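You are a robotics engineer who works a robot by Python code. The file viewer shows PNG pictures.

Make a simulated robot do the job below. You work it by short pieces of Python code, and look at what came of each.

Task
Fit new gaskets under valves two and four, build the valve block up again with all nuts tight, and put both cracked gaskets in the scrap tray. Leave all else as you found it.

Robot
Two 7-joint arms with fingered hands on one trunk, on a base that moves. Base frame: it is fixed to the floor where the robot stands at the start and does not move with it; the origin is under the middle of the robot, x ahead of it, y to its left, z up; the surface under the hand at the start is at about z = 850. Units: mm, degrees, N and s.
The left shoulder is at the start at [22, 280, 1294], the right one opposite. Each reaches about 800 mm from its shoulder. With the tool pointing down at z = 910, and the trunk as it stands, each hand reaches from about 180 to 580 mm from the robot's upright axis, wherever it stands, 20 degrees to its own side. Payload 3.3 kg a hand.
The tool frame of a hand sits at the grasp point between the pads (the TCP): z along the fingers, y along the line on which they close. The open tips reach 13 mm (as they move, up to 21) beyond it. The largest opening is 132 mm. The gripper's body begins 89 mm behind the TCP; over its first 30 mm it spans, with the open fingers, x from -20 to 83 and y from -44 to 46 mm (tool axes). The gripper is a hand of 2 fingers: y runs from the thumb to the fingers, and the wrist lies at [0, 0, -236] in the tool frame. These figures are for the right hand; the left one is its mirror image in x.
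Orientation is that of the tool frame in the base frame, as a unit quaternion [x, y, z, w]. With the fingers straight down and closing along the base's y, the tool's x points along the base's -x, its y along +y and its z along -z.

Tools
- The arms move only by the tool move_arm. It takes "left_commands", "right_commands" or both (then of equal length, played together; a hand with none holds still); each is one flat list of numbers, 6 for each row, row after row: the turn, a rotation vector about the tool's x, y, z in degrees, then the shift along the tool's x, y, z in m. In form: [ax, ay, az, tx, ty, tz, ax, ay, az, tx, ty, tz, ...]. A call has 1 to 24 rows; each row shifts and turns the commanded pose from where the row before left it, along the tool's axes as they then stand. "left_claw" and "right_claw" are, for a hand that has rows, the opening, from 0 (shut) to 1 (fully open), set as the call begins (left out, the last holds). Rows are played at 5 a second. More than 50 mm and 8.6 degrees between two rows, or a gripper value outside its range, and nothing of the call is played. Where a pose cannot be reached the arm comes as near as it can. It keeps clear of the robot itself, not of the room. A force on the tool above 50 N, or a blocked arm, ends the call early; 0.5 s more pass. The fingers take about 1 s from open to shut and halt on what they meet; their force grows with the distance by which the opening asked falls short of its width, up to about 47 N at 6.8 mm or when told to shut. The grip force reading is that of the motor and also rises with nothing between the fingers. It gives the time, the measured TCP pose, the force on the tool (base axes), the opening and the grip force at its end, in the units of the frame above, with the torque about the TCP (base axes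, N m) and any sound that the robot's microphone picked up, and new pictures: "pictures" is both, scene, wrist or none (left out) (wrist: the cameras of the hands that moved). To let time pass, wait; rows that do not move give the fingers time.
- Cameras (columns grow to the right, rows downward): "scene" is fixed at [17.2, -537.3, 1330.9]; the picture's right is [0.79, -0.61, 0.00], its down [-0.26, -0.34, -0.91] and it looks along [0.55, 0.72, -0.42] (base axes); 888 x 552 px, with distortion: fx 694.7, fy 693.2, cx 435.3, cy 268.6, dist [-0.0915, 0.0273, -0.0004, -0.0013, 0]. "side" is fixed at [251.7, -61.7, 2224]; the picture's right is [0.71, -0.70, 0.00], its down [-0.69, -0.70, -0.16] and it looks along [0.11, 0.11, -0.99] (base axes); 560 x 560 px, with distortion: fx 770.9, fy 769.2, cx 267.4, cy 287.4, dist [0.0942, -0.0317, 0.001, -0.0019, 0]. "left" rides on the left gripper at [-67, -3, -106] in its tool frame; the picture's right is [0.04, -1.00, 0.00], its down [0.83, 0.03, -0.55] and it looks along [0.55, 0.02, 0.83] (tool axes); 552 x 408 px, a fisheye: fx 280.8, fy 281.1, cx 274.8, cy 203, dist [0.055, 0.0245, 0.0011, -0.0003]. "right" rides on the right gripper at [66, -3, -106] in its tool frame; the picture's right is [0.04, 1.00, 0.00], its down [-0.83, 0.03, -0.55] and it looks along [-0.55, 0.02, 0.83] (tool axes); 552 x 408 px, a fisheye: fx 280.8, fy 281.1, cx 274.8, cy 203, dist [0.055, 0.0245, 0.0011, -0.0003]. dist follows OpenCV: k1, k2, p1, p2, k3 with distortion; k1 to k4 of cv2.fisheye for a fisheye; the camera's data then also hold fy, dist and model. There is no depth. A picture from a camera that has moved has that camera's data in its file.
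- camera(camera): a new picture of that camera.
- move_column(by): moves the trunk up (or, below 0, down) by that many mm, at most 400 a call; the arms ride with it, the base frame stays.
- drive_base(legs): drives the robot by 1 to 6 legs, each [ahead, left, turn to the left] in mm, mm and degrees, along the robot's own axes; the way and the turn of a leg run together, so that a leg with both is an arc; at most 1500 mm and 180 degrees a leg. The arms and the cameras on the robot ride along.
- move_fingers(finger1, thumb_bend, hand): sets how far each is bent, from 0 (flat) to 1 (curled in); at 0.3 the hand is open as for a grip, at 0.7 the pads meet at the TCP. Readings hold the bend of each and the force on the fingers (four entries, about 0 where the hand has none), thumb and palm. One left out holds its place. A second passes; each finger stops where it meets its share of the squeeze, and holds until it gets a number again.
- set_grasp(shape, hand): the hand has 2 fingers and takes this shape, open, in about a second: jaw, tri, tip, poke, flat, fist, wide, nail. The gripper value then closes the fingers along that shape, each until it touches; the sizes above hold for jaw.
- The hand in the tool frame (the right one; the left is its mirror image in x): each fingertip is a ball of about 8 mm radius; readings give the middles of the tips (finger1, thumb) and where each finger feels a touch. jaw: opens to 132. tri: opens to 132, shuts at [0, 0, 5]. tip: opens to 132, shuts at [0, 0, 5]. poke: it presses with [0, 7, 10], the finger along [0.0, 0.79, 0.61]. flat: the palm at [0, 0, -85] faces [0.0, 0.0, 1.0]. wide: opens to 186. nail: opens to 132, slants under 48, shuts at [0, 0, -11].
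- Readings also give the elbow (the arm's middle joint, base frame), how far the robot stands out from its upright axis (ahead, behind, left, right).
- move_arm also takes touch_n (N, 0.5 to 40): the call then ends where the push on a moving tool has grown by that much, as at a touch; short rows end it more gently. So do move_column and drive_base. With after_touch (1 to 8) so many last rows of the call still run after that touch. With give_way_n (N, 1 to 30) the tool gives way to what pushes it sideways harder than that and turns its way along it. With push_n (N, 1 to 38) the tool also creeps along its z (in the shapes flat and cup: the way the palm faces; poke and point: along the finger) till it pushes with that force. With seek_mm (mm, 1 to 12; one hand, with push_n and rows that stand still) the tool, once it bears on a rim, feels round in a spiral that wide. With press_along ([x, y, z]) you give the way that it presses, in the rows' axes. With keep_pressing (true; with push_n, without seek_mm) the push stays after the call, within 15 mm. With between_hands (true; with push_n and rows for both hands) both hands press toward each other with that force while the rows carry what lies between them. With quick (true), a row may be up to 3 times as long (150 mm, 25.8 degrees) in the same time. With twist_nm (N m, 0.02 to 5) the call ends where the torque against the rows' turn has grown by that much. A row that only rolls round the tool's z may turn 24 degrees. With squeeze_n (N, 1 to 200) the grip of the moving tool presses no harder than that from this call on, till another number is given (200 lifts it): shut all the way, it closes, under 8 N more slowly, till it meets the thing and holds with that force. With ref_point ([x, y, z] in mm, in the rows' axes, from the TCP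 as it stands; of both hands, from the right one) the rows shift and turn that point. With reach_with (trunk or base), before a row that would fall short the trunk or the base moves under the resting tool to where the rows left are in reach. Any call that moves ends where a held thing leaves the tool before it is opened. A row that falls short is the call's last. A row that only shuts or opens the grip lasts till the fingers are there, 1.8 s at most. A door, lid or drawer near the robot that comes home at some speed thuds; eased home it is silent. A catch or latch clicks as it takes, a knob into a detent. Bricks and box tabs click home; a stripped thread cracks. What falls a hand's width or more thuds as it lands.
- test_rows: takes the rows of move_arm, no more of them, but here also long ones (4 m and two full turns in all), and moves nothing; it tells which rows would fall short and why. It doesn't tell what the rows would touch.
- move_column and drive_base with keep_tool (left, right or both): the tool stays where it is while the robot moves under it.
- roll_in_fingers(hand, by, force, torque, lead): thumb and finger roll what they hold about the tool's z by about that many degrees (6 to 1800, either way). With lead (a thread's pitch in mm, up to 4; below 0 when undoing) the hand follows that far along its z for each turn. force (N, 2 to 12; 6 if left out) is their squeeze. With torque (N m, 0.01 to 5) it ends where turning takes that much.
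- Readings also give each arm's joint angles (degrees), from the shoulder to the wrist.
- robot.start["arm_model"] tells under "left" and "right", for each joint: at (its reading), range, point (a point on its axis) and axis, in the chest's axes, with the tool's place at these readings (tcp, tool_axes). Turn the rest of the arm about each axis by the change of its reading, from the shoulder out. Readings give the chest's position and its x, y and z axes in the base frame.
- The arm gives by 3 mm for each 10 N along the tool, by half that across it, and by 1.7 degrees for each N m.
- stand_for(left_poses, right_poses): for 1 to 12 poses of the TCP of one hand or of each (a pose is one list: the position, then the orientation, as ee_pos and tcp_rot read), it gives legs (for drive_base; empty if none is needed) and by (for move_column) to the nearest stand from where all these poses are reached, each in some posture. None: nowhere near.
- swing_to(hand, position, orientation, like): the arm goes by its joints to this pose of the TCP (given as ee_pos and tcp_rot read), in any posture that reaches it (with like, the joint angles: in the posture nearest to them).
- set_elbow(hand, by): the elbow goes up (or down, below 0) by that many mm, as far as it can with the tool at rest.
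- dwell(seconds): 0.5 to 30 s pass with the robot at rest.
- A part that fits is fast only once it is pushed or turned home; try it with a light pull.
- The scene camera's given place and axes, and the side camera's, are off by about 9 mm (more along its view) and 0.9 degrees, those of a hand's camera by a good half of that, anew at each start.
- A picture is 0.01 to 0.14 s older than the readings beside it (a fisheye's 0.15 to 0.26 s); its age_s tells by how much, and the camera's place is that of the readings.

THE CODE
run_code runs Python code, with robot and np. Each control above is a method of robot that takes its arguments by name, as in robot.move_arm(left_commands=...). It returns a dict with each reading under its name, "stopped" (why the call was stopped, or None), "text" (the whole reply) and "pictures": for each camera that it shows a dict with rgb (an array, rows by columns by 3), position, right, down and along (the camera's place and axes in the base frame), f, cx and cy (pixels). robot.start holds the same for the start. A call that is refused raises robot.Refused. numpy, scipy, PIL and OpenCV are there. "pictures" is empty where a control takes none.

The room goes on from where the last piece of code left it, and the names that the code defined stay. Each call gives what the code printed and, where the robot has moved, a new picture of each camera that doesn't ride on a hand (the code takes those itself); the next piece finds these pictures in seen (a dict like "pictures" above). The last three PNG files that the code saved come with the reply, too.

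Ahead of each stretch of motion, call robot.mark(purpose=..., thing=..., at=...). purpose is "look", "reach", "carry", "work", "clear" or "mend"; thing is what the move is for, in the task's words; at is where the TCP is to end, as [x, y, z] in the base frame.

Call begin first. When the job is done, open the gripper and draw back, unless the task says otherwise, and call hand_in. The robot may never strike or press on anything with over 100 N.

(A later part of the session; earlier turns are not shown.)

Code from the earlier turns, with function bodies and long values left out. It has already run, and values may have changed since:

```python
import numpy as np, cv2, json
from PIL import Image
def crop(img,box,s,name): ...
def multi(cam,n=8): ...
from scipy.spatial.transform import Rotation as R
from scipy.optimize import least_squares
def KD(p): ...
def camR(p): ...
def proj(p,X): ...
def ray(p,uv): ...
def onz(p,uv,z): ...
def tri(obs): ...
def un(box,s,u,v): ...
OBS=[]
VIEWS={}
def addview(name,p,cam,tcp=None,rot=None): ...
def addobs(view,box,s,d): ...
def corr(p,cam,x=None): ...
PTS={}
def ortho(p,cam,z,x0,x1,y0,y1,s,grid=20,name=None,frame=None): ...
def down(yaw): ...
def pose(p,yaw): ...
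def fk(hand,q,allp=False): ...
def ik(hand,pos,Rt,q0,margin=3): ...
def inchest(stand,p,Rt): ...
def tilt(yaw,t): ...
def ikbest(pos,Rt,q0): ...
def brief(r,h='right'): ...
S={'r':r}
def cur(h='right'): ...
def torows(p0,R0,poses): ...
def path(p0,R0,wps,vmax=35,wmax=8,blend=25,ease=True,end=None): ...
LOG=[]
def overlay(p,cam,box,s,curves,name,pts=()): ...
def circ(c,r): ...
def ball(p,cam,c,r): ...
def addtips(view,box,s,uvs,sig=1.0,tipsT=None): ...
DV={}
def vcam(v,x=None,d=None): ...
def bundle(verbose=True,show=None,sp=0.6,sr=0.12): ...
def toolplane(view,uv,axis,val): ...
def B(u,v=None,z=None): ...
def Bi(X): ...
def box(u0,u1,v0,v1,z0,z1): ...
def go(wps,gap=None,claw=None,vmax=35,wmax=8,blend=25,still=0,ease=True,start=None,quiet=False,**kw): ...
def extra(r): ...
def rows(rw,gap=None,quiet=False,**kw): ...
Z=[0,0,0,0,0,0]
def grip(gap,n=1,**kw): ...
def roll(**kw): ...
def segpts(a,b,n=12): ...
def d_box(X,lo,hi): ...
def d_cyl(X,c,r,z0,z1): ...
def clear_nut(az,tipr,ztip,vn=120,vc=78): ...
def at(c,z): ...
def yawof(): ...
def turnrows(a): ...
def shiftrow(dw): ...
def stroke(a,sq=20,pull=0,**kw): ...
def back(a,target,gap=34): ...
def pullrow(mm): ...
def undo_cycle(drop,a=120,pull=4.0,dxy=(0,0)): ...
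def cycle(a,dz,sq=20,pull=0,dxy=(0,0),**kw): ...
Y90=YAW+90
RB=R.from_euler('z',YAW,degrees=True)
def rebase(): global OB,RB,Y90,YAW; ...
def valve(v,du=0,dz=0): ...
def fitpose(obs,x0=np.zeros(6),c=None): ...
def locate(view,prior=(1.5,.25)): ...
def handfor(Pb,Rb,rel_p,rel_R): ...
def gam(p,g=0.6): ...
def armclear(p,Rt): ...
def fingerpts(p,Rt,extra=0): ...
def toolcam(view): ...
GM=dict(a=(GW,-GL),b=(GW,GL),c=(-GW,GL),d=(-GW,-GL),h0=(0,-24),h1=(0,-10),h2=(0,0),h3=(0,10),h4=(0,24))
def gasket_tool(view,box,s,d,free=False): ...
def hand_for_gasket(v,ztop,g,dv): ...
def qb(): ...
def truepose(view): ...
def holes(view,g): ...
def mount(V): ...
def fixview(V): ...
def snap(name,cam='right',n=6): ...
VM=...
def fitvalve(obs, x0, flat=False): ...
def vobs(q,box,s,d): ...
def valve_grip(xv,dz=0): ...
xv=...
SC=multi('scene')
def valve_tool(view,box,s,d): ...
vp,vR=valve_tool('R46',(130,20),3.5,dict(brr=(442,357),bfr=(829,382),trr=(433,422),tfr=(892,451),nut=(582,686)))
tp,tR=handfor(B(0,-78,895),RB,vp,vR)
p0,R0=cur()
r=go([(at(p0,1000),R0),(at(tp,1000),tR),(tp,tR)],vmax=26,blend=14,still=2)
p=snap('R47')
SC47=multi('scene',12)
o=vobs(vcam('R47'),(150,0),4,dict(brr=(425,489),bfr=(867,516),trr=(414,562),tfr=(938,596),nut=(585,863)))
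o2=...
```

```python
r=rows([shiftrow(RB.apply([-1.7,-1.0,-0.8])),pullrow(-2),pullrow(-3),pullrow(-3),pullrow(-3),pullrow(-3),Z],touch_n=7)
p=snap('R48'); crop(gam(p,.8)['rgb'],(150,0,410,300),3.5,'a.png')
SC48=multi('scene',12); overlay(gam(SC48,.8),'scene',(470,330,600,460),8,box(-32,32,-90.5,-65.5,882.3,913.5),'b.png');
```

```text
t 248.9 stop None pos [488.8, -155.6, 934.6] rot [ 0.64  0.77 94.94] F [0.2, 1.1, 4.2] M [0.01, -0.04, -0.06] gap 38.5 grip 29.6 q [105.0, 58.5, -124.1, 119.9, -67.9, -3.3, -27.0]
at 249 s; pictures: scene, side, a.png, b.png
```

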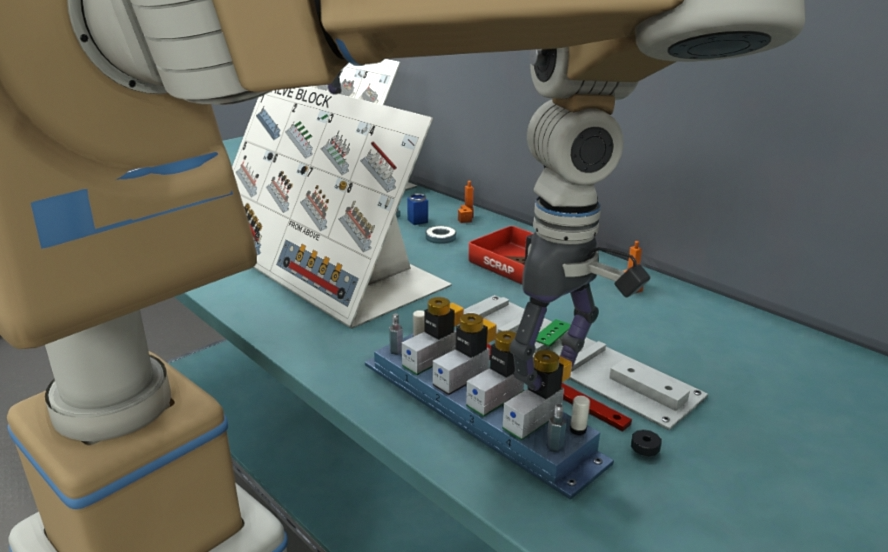

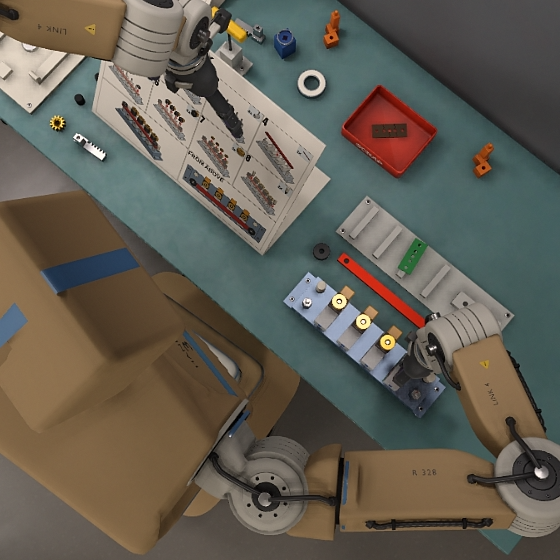

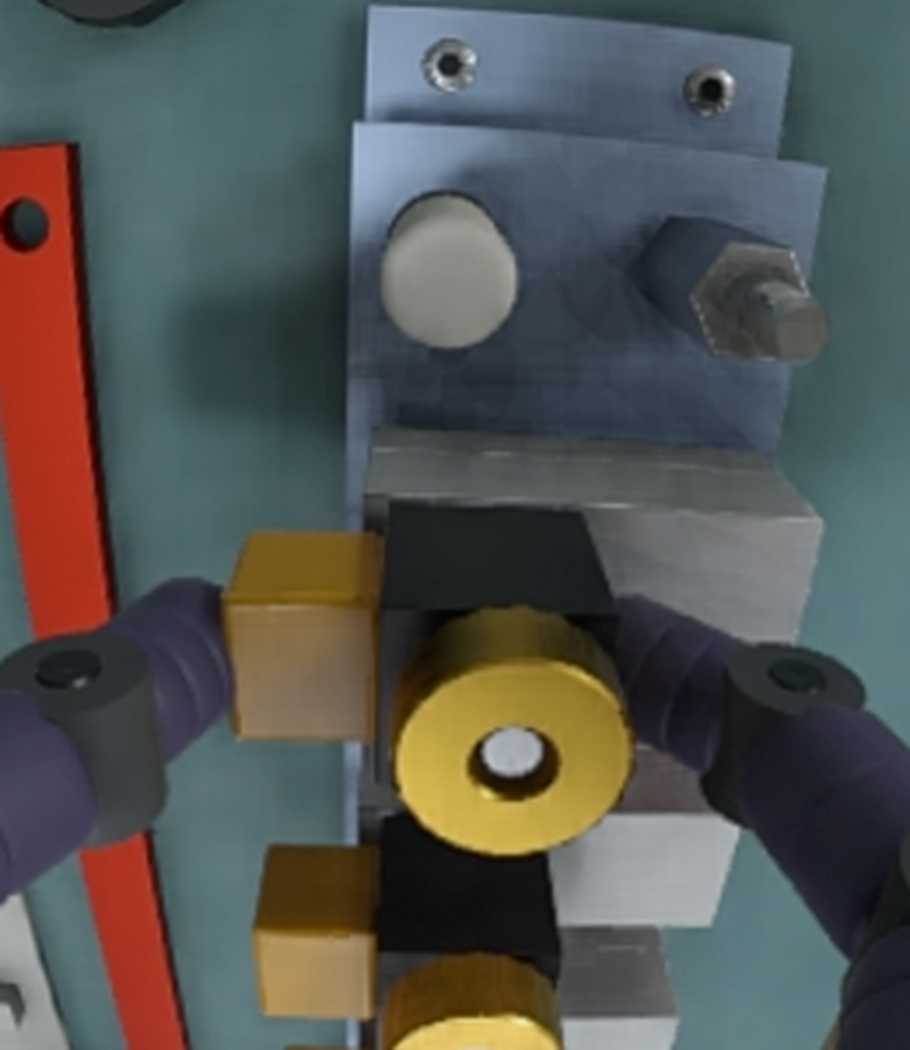

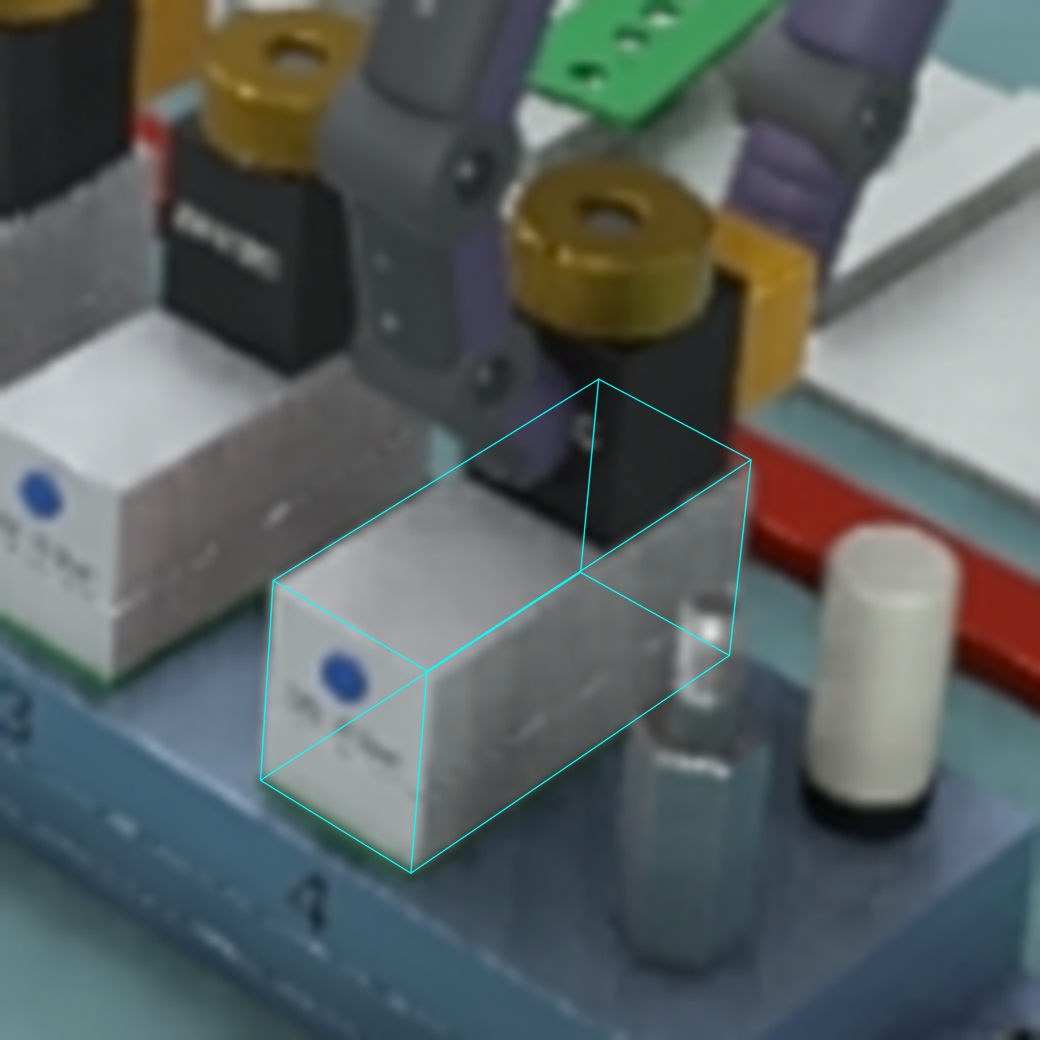

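```python
print(cur())
```

```text
(array([ 488.8, -155.6,  934.6]), Rotation.from_matrix(array([[ 0.09, -1.  , -0.02],
                            [-1.  , -0.09, -0.  ],
                            [ 0.  ,  0.02, -1.  ]])))
at 249 s; pictures: none, as the robot has not moved
```

```python
print(VM, GM)
print({k:np.round(Bi(v),1).tolist() for k,v in PTS.items()})
print(list(VIEWS.keys()))
print({k:np.round(v,2).tolist() for k,v in DV.items()})
ps=multi('scene',4); pd=multi('side',4); pr=multi('right',4)
Image.fromarray(ps['rgb']).resize((1776,1104),Image.LANCZOS).save('a.png')
Image.fromarray(pd['rgb']).resize((1120,1120),Image.LANCZOS).save('b.png')
Image.fromarray(pr['rgb']).resize((1104,816),Image.LANCZOS).save('c.png')
```

```text
{'tfl': (-32, 12.5, 31.2), 'tfr': (-32, -12.5, 31.2), 'bfr': (-32, -12.5, 0), 'bfl': (-32, 12.5, 0), 'trr': (32, -12.5, 31.2), 'brr': (32, -12.5, 0), 'trl': (32, 12.5, 31.2), 'nut': (14, 0, 70.9)} {'a': (12.6, -31.65), 'b': (12.6, 31.65), 'c': (-12.6, 31.65), 'd': (-12.6, -31.65), 'h0': (0, -24), 'h1': (0, -10), 'h2': (0, 0), 'h3': (0, 10), 'h4': (0, 24)}
{'bLr': [21.7, 147.4, 857.6], 'bRf': [-22.0, -147.7, 858.0], 'bRr': [21.9, -147.7, 858.1], 'c1': [14.0, 77.7, 953.5], 'c2': [14.1, 25.8, 953.4], 'c3': [13.8, -26.3, 953.5], 'c4': [13.9, -78.1, 953.4], 'd1': [-33.6, 77.6, 905.9], 'd2': [-32.7, 26.5, 904.7], 'd3': [-32.8, -25.5, 904.5], 'd4': [-33.7, -78.0, 905.1], 'gA0': [153.4, 29.8, 867.2], 'gA1': [167.4, 32.0, 867.4], 'gA2': [176.9, 33.3, 867.5], 'gA3': [186.6, 34.7, 867.6], 'gA4': [201.3, 37.0, 867.2], 'gB0': [145.7, -25.3, 866.9], 'gB1': [159.7, -25.3, 867.2], 'gB2': [169.4, -25.3, 867.2], 'gB3': [179.4, -25.4, 867.2], 'gB4': [193.4, -25.4, 867.3], 'hL': [169.7, -90.0, 870.6], 'hR': [169.6, -140.0, 870.7], 'kLf': [-35.3, 137.2, 881.1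], 'kLr': [35.4, 137.4, 881.9], 'kRr': [35.9, -137.5, 879.8], 'nL': [-16.1, 119.7, 937.7], 'nR': [-15.9, -119.7, 937.5], 'pLf': [-35.6, 156.9, 856.6], 'pLr': [35.6, 157.2, 856.5], 'pRf': [-35.7, -157.2, 856.9], 'pRr': [35.5, -157.2, 855.4], 'sL': [21.8, 119.5, 918.0], 'sR': [21.7, -120.1, 918.6], 'tLr': [205.6, 159.5, 856.5], 'tRf': [133.6, -159.7, 856.7], 'tRr': [205.6, -159.8, 856.5], 'bLf': [-22.0, 147.4, 857.3], 'tLf': [133.9, 159.3, 856.2], 'stL': [-15.6, 119.7, 931.1], 'kRf': [-35.6, -137.5, 881.0], 'stR': [-15.9, -120.1, 931.1], 'o4a': [31.6, -91.3, 883.0], 'o4b': [-31.4, -91.2, 882.4], 'o4c': [-31.6, -65.1, 882.6], 'o4d': [31.5, -65.7, 883.4], 'p4f': [-23.8, -77.9, 890.7], 'p4r': [23.7, -78.1, 890.8], 'hxA': [-8.3, -119.2, 910.8], 'hxB': [-23.6, -119.9, 914.6], 'hxC': [-12.2, -126.6, 912.3], 'hxD': [-20.3, -126.8, 912.3], 'v3a': [32.9, -34.9, 877.2], 'v3b': [-32.1, -37.4, 879.9]}
['scene', 'side', 'L0', 'R0', 'R1', 'L1', 'R2', 'R3', 'R4', 'R5', 'R6', 'R7', 'R8', 'scene4', 'R9', 'R10', 'R11', 'R12', 'R13', 'R14', 'R15', 'R16', 'R17', 'R18', 'R19', 'R20', 'scene6', 'R21', 'R22', 'R23', 'R24', 'R25', 'scene10', 'side10', 'R26', 'R27', 'R28', 'R29', 'R30', 'R31', 'R32', 'R33', 'R34', 'R35', 'R36', 'R37', 'R38', 'R39', 'R40', 'R41', 'R42', 'R43', 'R44', 'R45', 'R46', 'R47', 'R48']
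{'L0': [0.14, -1.35, -1.22, 0.17, -0.07, 0.03], 'R0': [3.02, 0.25, 0.53, -0.14, 0.09, 0.17], 'R1': [0.08, 1.22, 0.06, 0.05, 0.06, 0.05], 'L1': [0.07, -0.03, 0.47, -0.01, 0.02, 0.03], 'R2': [1.51, 0.37, 0.3, -0.11, 0.16, 0.14], 'R3': [0.55, 0.72, 0.22, 0.06, -0.11, 0.02], 'R5': [0.0, -0.39, -0.46, 0.04, 0.0, 0.13], 'R6': [-0.66, -0.93, -2.28, 0.02, -0.04, -0.29], 'R8': [0.52, 0.67, 2.02, -0.03, 0.01, 0.08], 'R10': [0.25, -0.77, -0.79, -0.1, -0.13, -0.06], 'R11': [0.36, 0.34, -0.37, 0.06, 0.01, -2.3], 'R12': [-0.39, -0.22, -0.36, -0.03, 0.06, -0.08], 'R14': [-0.44, 0.62, 0.57, -0.18, -0.13, -0.02], 'R19': [-0.0, -0.27, 0.73, 0.06, 0.01, 0.05], 'R20': [-0.55, 0.5, 0.25, -0.01, -0.04, 0.01], 'R22': [-1.6, -0.37, -0.34, -0.05, -0.07, 0.07], 'R21': [-1.41, -1.11, -0.47, -0.02, -0.13, 0.0], 'R25': [-0.42, 0.59, 0.5, 0.09, -0.11, -0.06], 'R30': [0.23, 0.71, -1.29, -0.04, 0.06, 0.02], 'R39': [0.48, -0.45, 0.65, 0.01, 0.2, -0.04], 'R40': [0.51, -0.53, 0.05, 0.11, 0.21, -0.03], 'R44': [0.23, -0.1, -0.93, 0.01, -0.07, -0.09], 'R47': [1.04, 1.03, -0.88, 0.13, -0.14, -0.06]}
at 249 s; pictures: a.png, b.png, c.png
```

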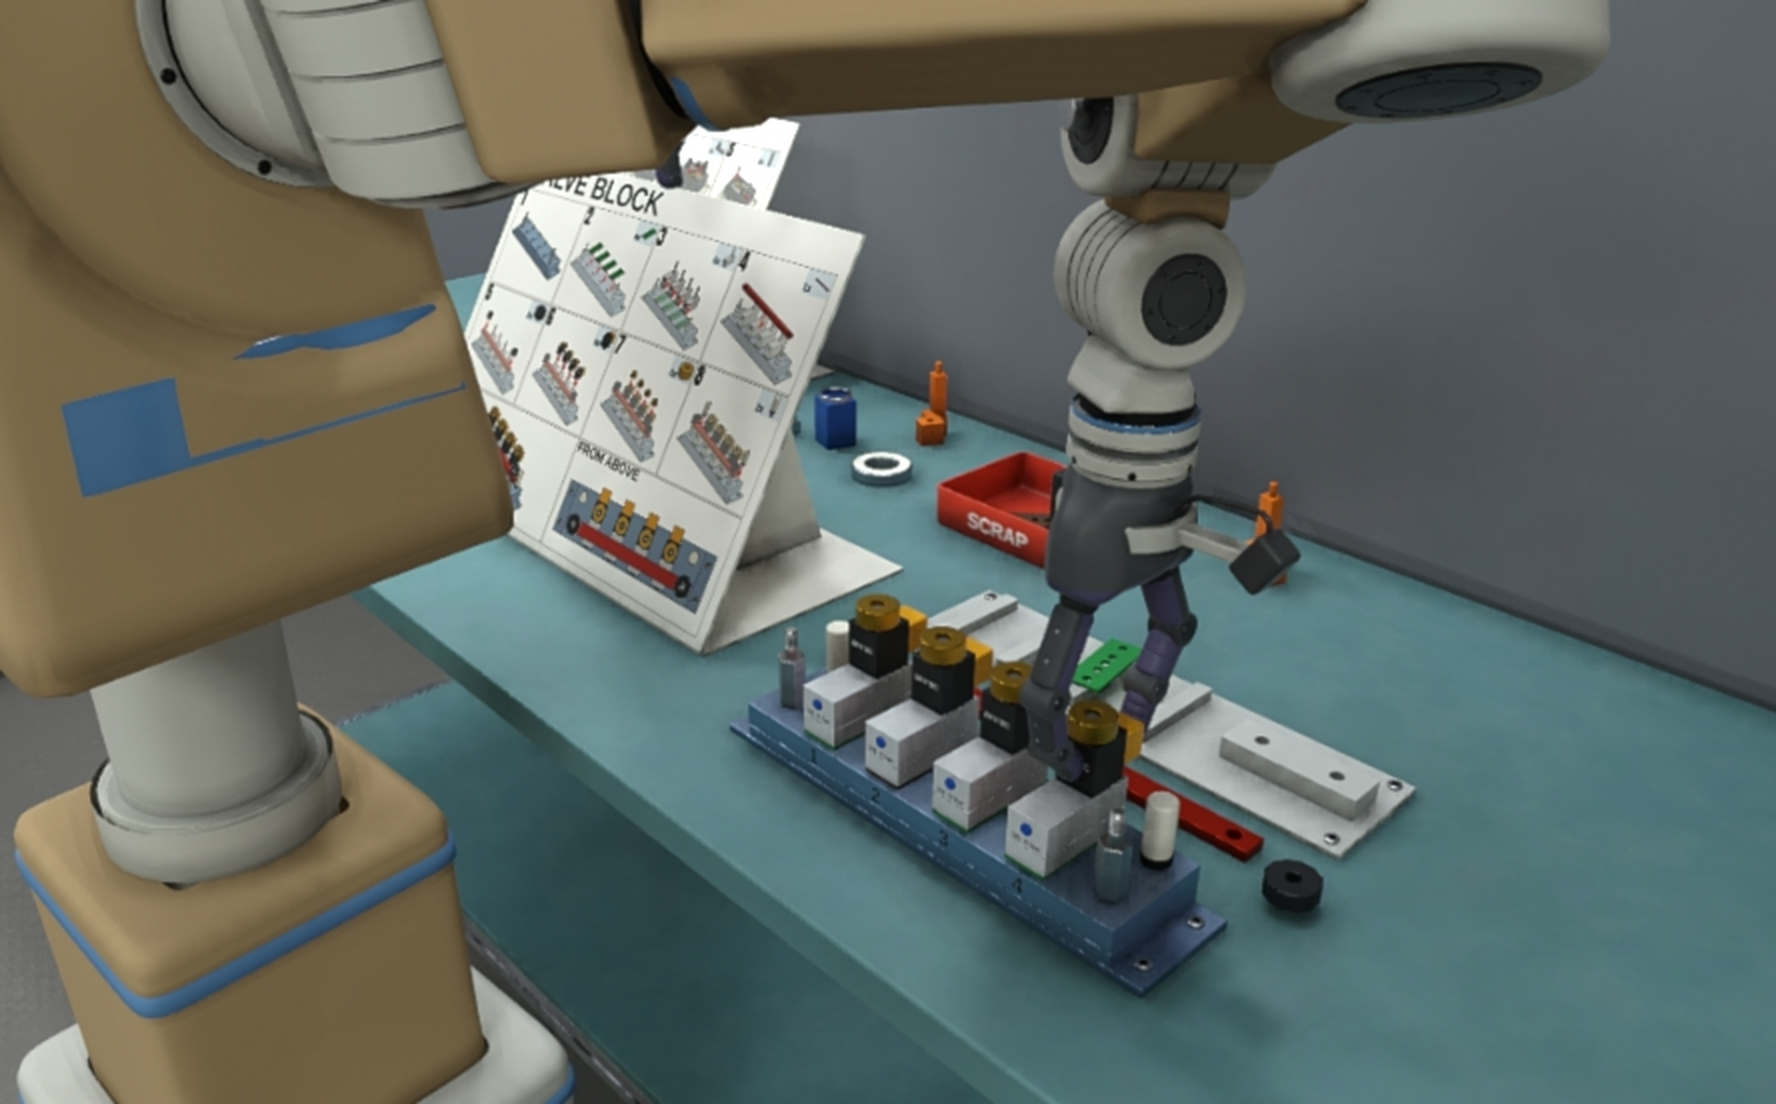

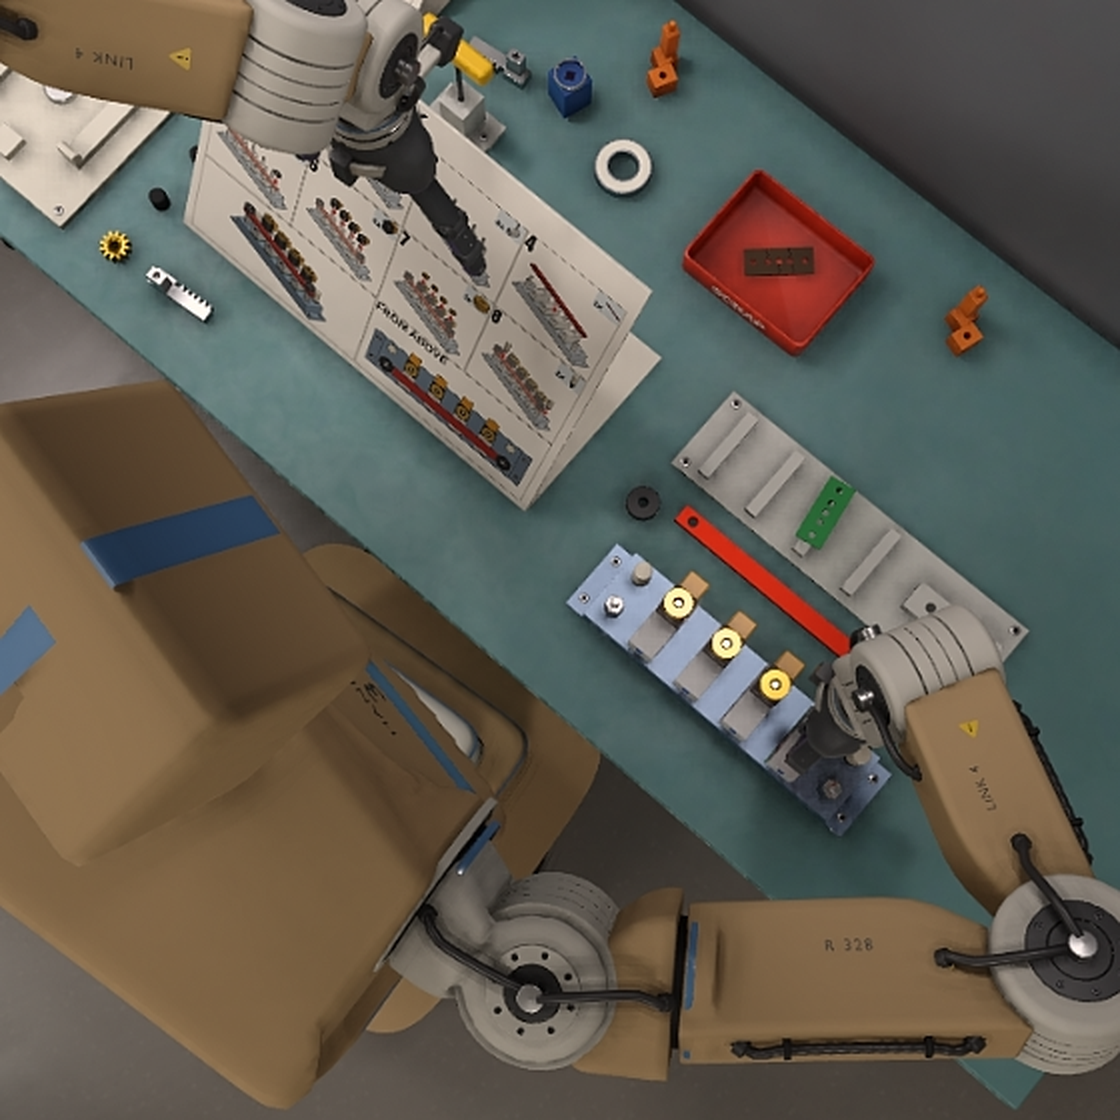

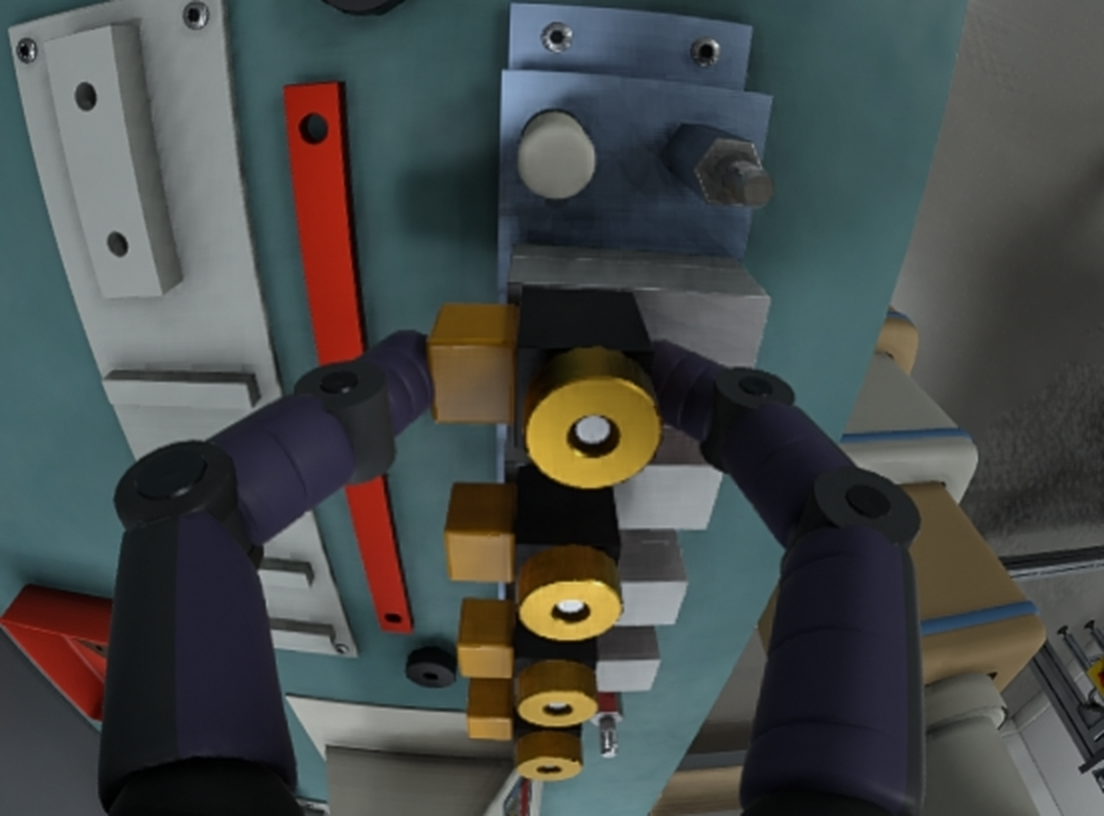

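```python
ps=multi('scene',12)
bx=(385,285,605,465)
cv=[]
for v in (78,26,-26,-78):
    cv+=box(-32,32,v-12.5,v+12.5,882.3,913.5)
overlay(ps,'scene',np.array(bx),6,cv,'a.png')
crop(ps['rgb'],bx,6,'b.png')
print(robot.start.keys())
print([ (r['t'],r['right_ee_pos'],r['right_contact_force'],r['right_finger_gap']) for r in LOG[-8:]])
```

```text
dict_keys(['stopped', 'text', 't', 'left_ee_pos', 'left_tcp_rot', 'left_contact_force', 'left_moment', 'left_finger_gap', 'left_finger_force', 'left_shape', 'left_bend', 'left_finger forces', 'left_fingertips', 'left_joint angles', 'left_elbow', 'right_ee_pos', 'right_tcp_rot', 'right_contact_force', 'right_moment', 'right_finger_gap', 'right_finger_force', 'right_shape', 'right_bend', 'right_finger forces', 'right_fingertips', 'right_joint angles', 'right_elbow', 'trunk travel left (down, up)', 'robot x, y, heading', 'stands out', 'chest position', 'chest axes', 'pictures', 'arm_model'])
[(236.7, [462.7, -157.5, 881.7], [1.0, -2.3, 0.7], 52.0), (238.0, [463.8, -156.6, 916.5], [0.3, -0.8, -0.7], 57.1), (241.1, [496.5, -293.8, 940.9], [0.7, -0.5, -0.1], 57.6), (242.3, [498.1, -290.8, 903.4], [-1.5, 0.0, -0.4], 55.4), (243.8, [498.1, -290.9, 903.3], [1.3, 0.7, -0.5], 38.9), (244.6, [498.2, -290.3, 921.8], [0.4, 1.0, -1.3], 38.9), (247.3, [489.0, -154.6, 946.5], [-0.1, -0.4, -1.7], 38.8), (248.9, [488.8, -155.6, 934.6], [0.2, 1.1, 4.2], 38.5)]
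at 249 s; pictures: a.png, b.png
```

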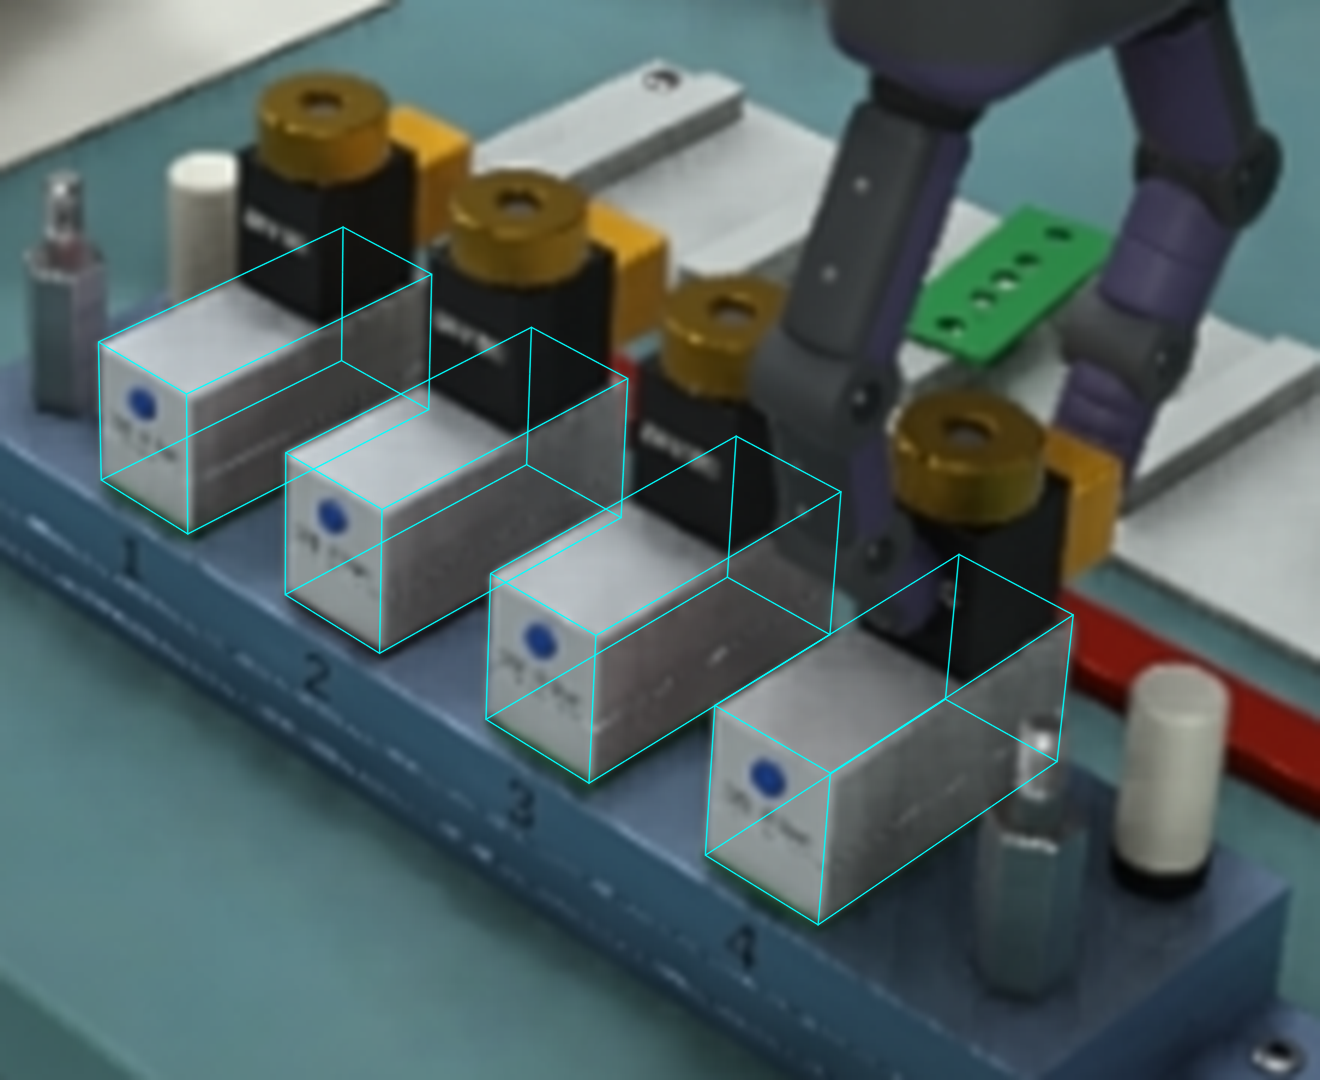

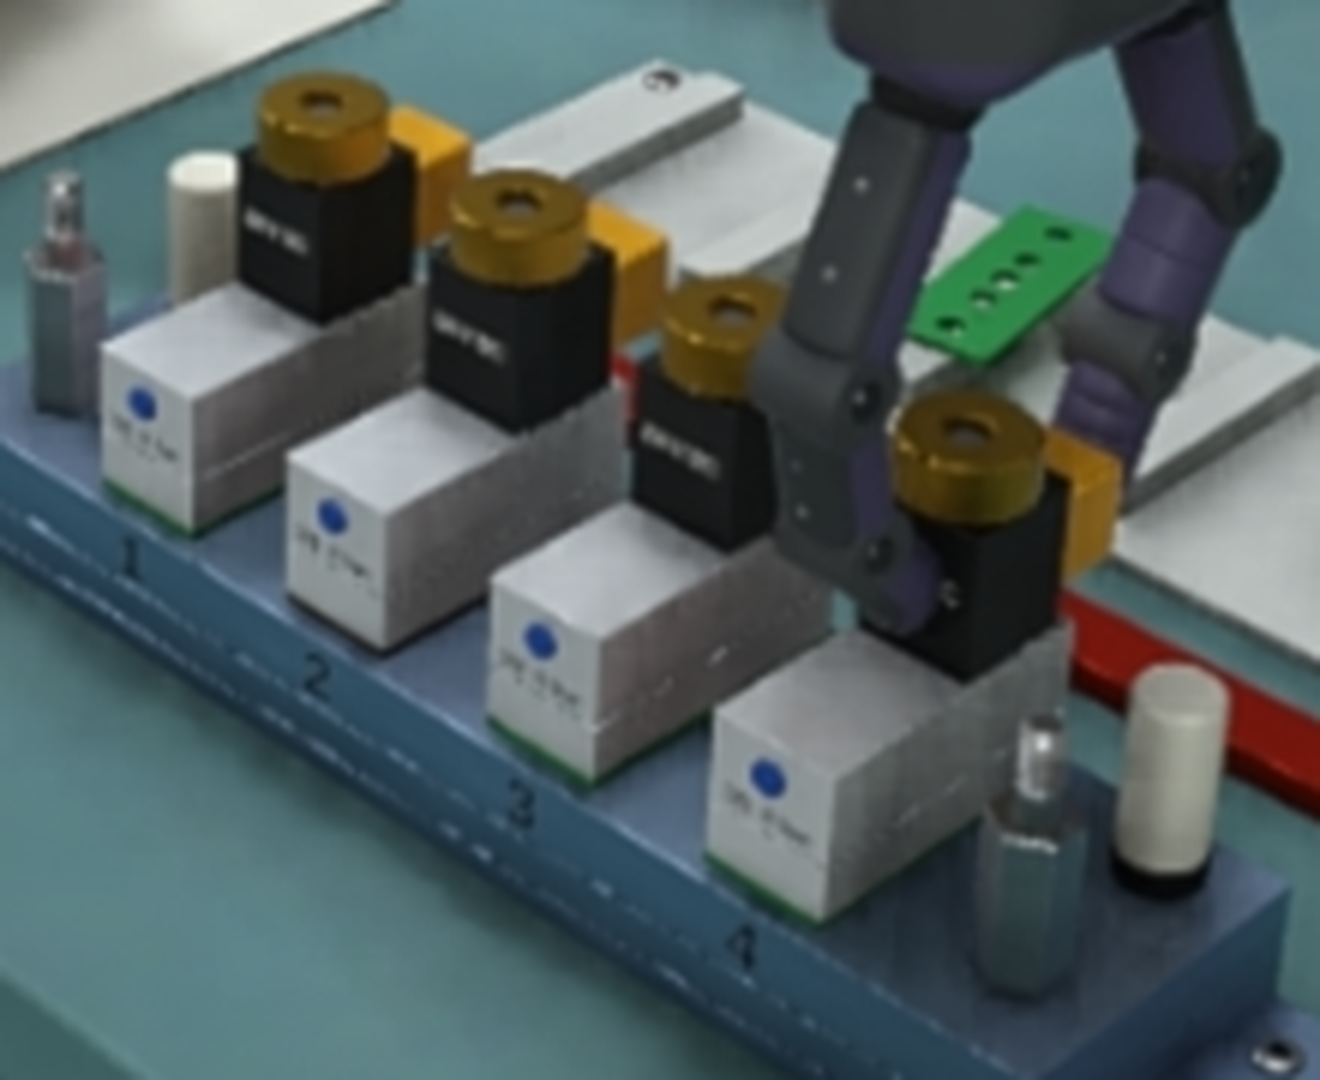

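```python
p0,R0=cur()
robot.mark(purpose='clear',thing='valve four',at=[float(x) for x in at(p0,975)])
rows([Z,Z],gap=56)
G2=B(23.6,26,935.3)
robot.mark(purpose='reach',thing='valve two',at=[float(x) for x in G2])
p0,R0=cur()
r=go([(at(p0,982),down(Y90)),(at(G2,982),down(Y90)),(G2,down(Y90))],vmax=28,blend=22,still=1)
print(Bi(cur()[0]))
p=snap('R49'); Image.fromarray(p['rgb']).resize((1104,816),Image.LANCZOS).save('a.png')
```

```text
t 251.0 stop None pos [488.6, -155.9, 935.8] rot [ 0.64  1.03 94.94] F [-0.8, -0.4, -0.4] M [-0.03, -0.04, 0.0] gap 56.7 grip 0.0 q [105.1, 58.3, -124.0, 120.1, -68.1, -3.2, -26.7]
t 253.0 stop None pos [478.4, -52.4, 930.7] rot [-0.26  0.13 94.46] F [0.5, 0.5, -0.2] M [-0.03, -0.02, -0.01] gap 56.7 grip 0.1 q [99.8, 38.7, -118.3, 122.5, -67.4, -5.9, -4.0]
[ 23.05  26.26 930.7 ]
at 253 s; pictures: scene, side, a.png
```

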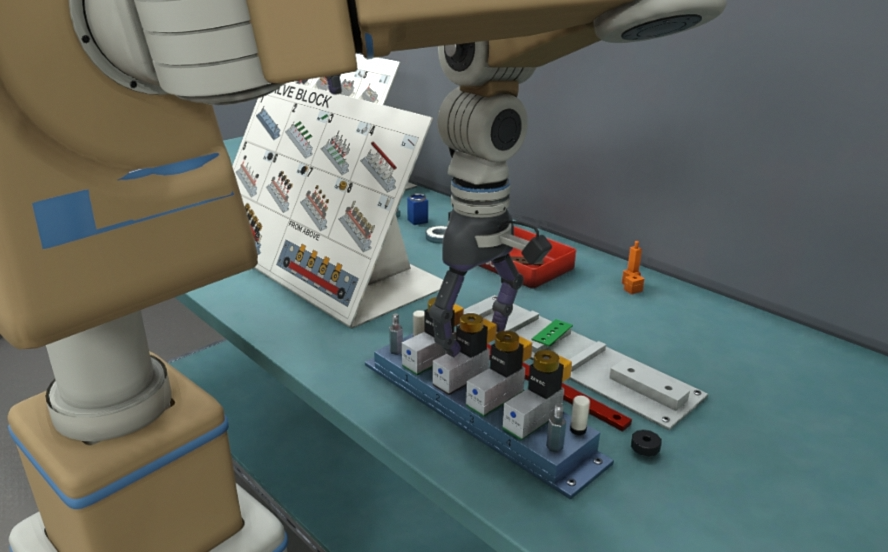

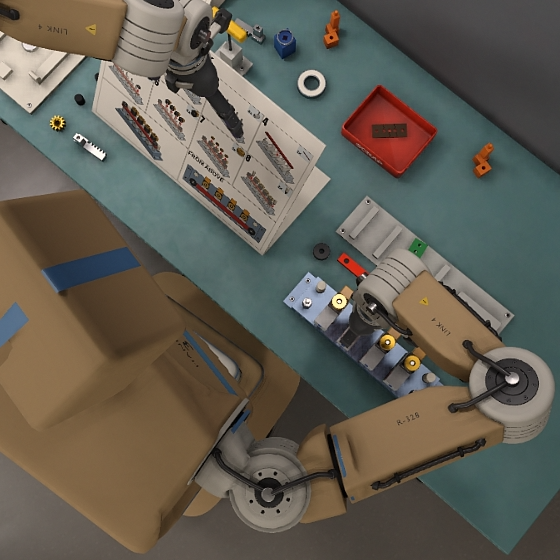

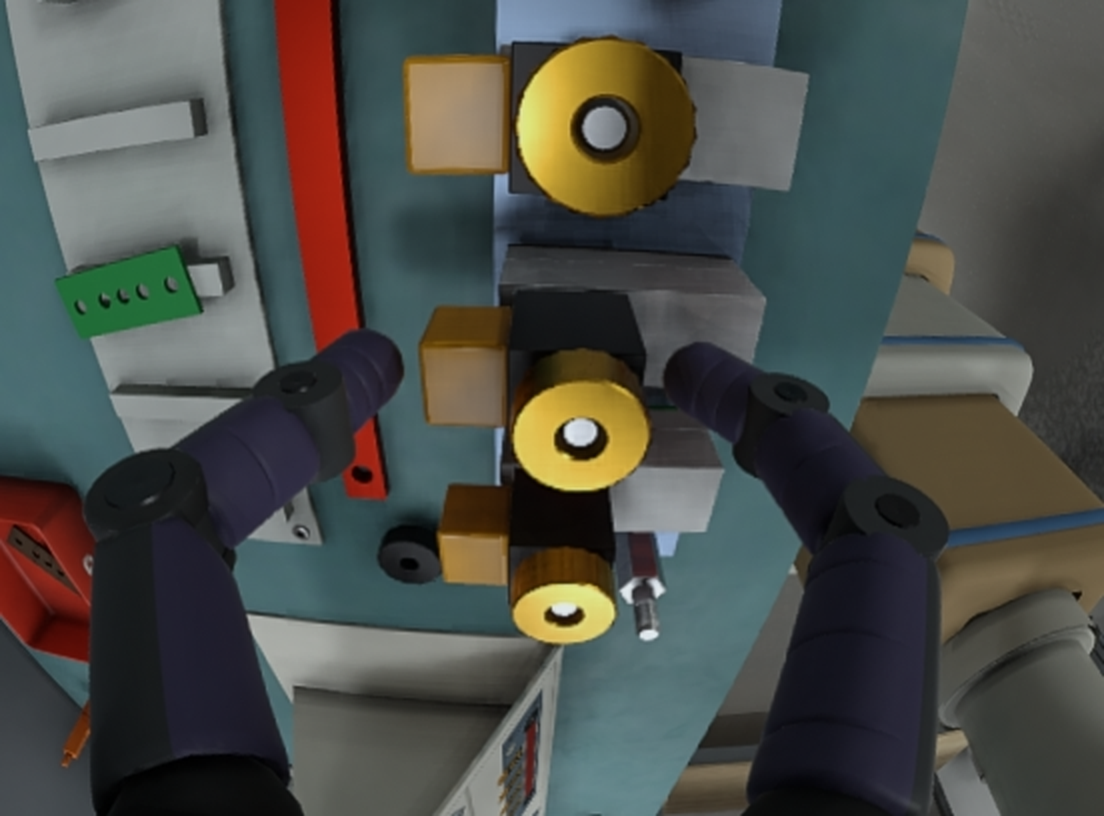

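```python
print(VIEWS['R49']['tcp'],Bi(VIEWS['R49']['tcp']))
print(S['r']['text'])
print(S['r']['trunk travel left (down, up)'],LOG[-2]['trunk travel left (down, up)'],S['r']['chest position'],LOG[-2]['chest position'])
```

```text
[477.49 -52.99 930.48] [ 22.09  25.74 930.48]
t: 253.0
left_ee_pos: [494.1, 345.3, 1153.3]
left_tcp_rot: [-0.082, 0.997, 0.001, -0.001]
left_contact_force: [0.4, 1.0, -0.4]
left_moment: [0.0, 0.01, 0.01]
left_finger_gap: 132.1
left_finger_force: 0.1
left_shape: jaw
left_bend: [0.3, 0.3]
left_finger forces: [0.1, 0.1, 0.0, 0.0, 0.0, 0.0]
left_fingertips: [[-0.5, 73.7, 6.0], [-0.5, -75.1, 5.9]]
left_joint angles: [136.4, 5.5, -122.4, 92.8, -60.8, 44.3, -94.4]
left_elbow: [313.2, 478.2, 1490.0]
right_ee_pos: [478.4, -52.4, 930.7]
right_tcp_rot: [0.734, -0.679, 0.002, 0.001]
right_contact_force: [0.5, 0.5, -0.2]
right_moment: [-0.03, -0.02, -0.01]
right_finger_gap: 56.7
right_finger_force: 0.1
right_shape: tip
right_bend: [0.53, 0.52]
right_finger forces: [0.0, 0.1, 0.0, 0.0, 0.0, 0.0]
right_fingertips: [[0.2, 36.3, 5.0], [0.8, -36.9, 3.8]]
right_joint angles: [99.8, 38.7, -118.3, 122.5, -67.4, -5.9, -4.0]
right_elbow: [459.3, -229.4, 1317.6]
right joints allow a turn about the tool's z of: [180.0, -170.0]
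trunk travel left (down, up): [-574.0, 187.0]
robot x, y, heading: [130.4, 159.8, 9.3]
stands out: [482.0, 295.0, 347.0, 515.0]
chest position: [134.7, 159.5, 1292.8]
chest axes: [[0.9863, 0.1643, -0.0112], [-0.1643, 0.9864, 0.0011], [0.0113, 0.0008, 0.9999]]
[-574.0, 187.0] [-574.0, 187.0] [134.7, 159.5, 1292.8] [134.9, 159.8, 1292.7]
at 253 s; pictures: none, as the robot has not moved
```

```python
bx=(0,0,552,408)
addobs('R49',bx,2,{'c3':(604,128),'c2':(580,436),'c1':(564,611),'stL':(648,634)})
p=VIEWS['R49']['p']
q=corr(p,'right')
for k in ['c1','c2','c3','stL','gA0','gA4']:
    print(k,(proj(q,PTS[k])+.5)*2-.5)
cv=[circ(PTS[k],12.5) for k in ('c1','c2','c3')]
for v in (78,26,-26): cv+=box(-32,32,v-12.5,v+12.5,882.3,913.5)
overlay(p,'right',np.array((150,0,450,340)),4,cv,'a.png',[PTS['stL']])
```

```text
c1 [[560.99 625.2 ]]
c2 [[576.35 451.28]]
c3 [[603.27 134.97]]
stL [[645.7  643.04]]
gA0 [[165.61 288.84]]
gA4 [[ 73.6  310.12]]
at 253 s; pictures: a.png
```

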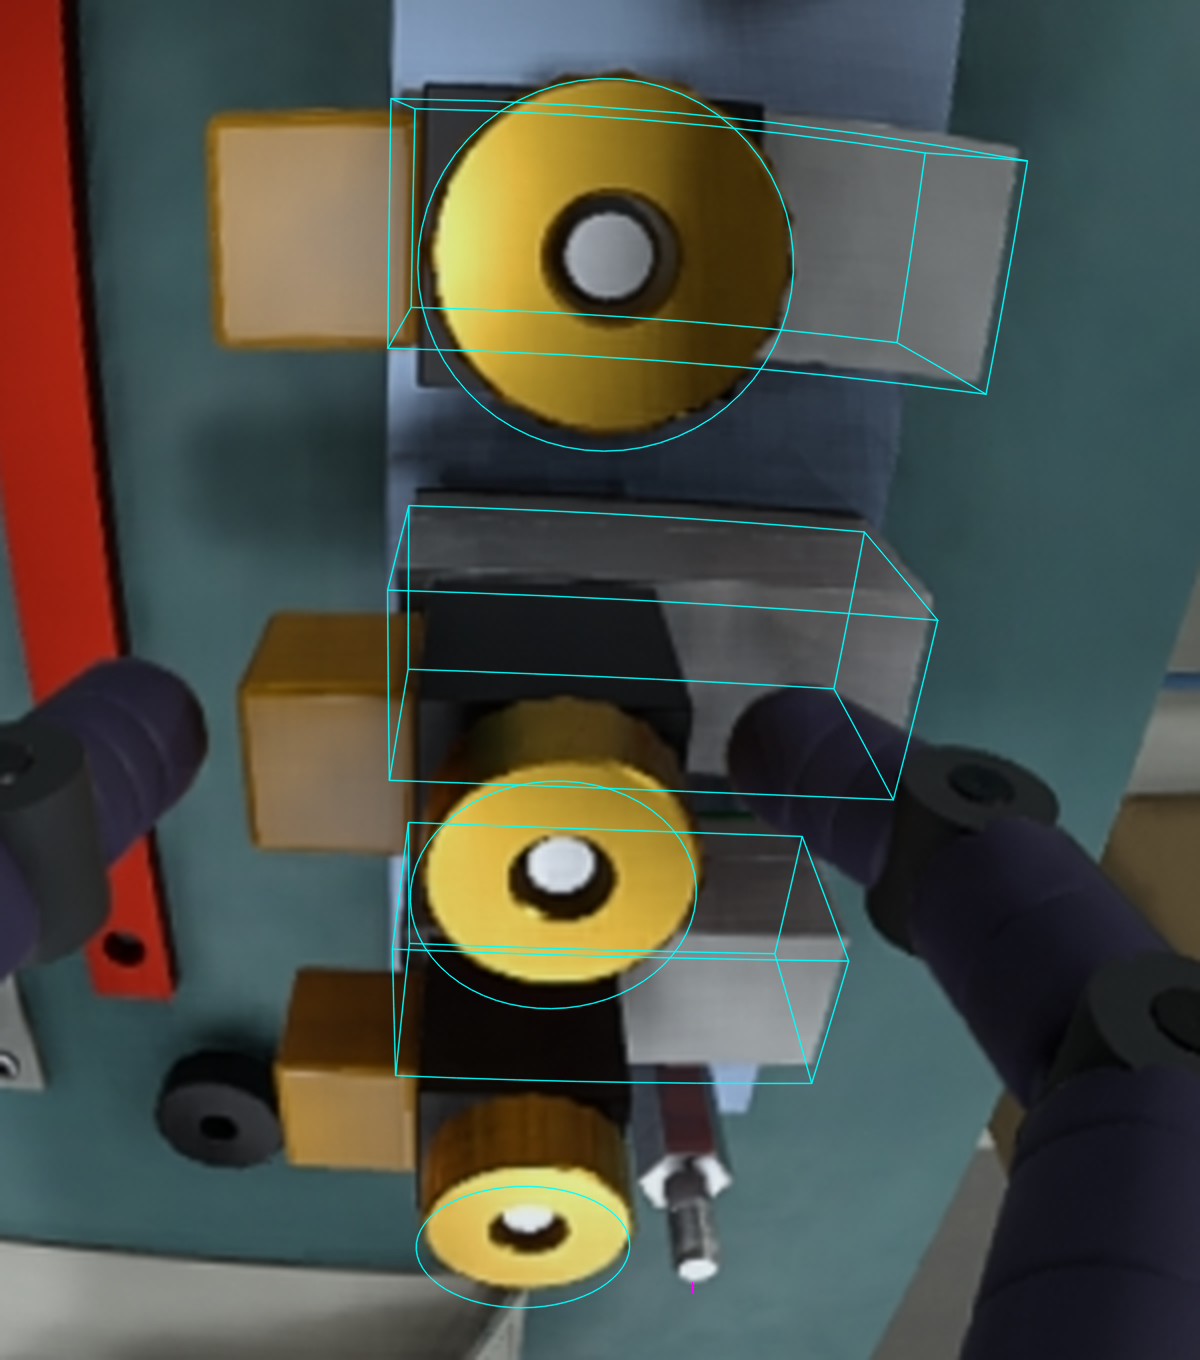

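```python
OBS[:]=[o for o in OBS if o[0]!='R49']
addobs('R49',(150,0,450,340),4,{'c3':(611,257),'c2':(564,877),'c1':(528,1231),'stL':(697,1269)})
addobs('R49',(0,0,552,408),2,{'gA0':(171,285),'gA4':(81,307)})
locate('R49',prior=(4,.5))
print([r['chest axes'][0] for r in LOG[-10:]],[r['left_ee_pos'][2] for r in LOG[-10:]])
```

```text
R49 corr [ 0.66  0.7   2.79 -0.04 -0.08 -0.19] rms px 0.4 true tcp in block [ 22.81  26.39 933.26]
[[0.9863, 0.1643, -0.0114], [0.9863, 0.1643, -0.0112], [0.9864, 0.1642, -0.0111], [0.9864, 0.1643, -0.0106], [0.9864, 0.1643, -0.0107], [0.9864, 0.1643, -0.0105], [0.9863, 0.1643, -0.011], [0.9864, 0.1643, -0.0105], [0.9864, 0.1643, -0.0109], [0.9863, 0.1643, -0.0112]] [1153.1, 1153.2, 1153.3, 1153.2, 1153.2, 1153.3, 1153.3, 1153.3, 1153.2, 1153.3]
at 253 s; pictures: none, as the robot has not moved
```

```python
robot.mark(purpose='reach',thing='valve two',at=[float(x) for x in B(22.8,26.4,933.3)])
r=grip(0,2,squeeze_n=30)
assert 36<r['right_finger_gap']<43, r['right_finger_gap']
PV=B(23.3,-214,901.5)
robot.mark(purpose='carry',thing='valve two',at=[float(x) for x in PV])
p0=B(23.0,26.4,933.3); R0=cur()[1]
r=go([(at(p0,948),R0)],start=(p0,R0),vmax=9,touch_n=12) if False else rows([pullrow(4),pullrow(7),pullrow(10)])
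p=snap('R50'); Image.fromarray(p['rgb']).resize((1104,816),Image.LANCZOS).save('a.png')
ps=multi('scene',6); crop(ps['rgb'],(385,265,605,445),5,'b.png')
```

```text
t 254.4 stop None pos [478.6, -52.4, 930.7] rot [-0.39 -0.   94.3 ] F [0.9, 0.0, -0.4] M [0.02, 0.01, -0.01] gap 39.7 grip 30.0 q [99.8, 38.8, -118.3, 122.6, -67.3, -6.0, -4.0]
   tips [[-0.5, 26.4, 5.4], [-0.1, -27.1, 3.5]] [27.3, 0.0, 0.0, 0.1, 28.2, 0.0]
t 255.6 stop None pos [479.3, -52.9, 952.1] rot [-0.39 -0.   94.3 ] F [-0.5, 0.2, -2.2] M [0.01, -0.02, -0.01] gap 39.7 grip 29.8 q [102.9, 39.5, -116.7, 124.6, -69.4, -2.9, -2.5]
at 256 s; pictures: scene, side, a.png, b.png
```

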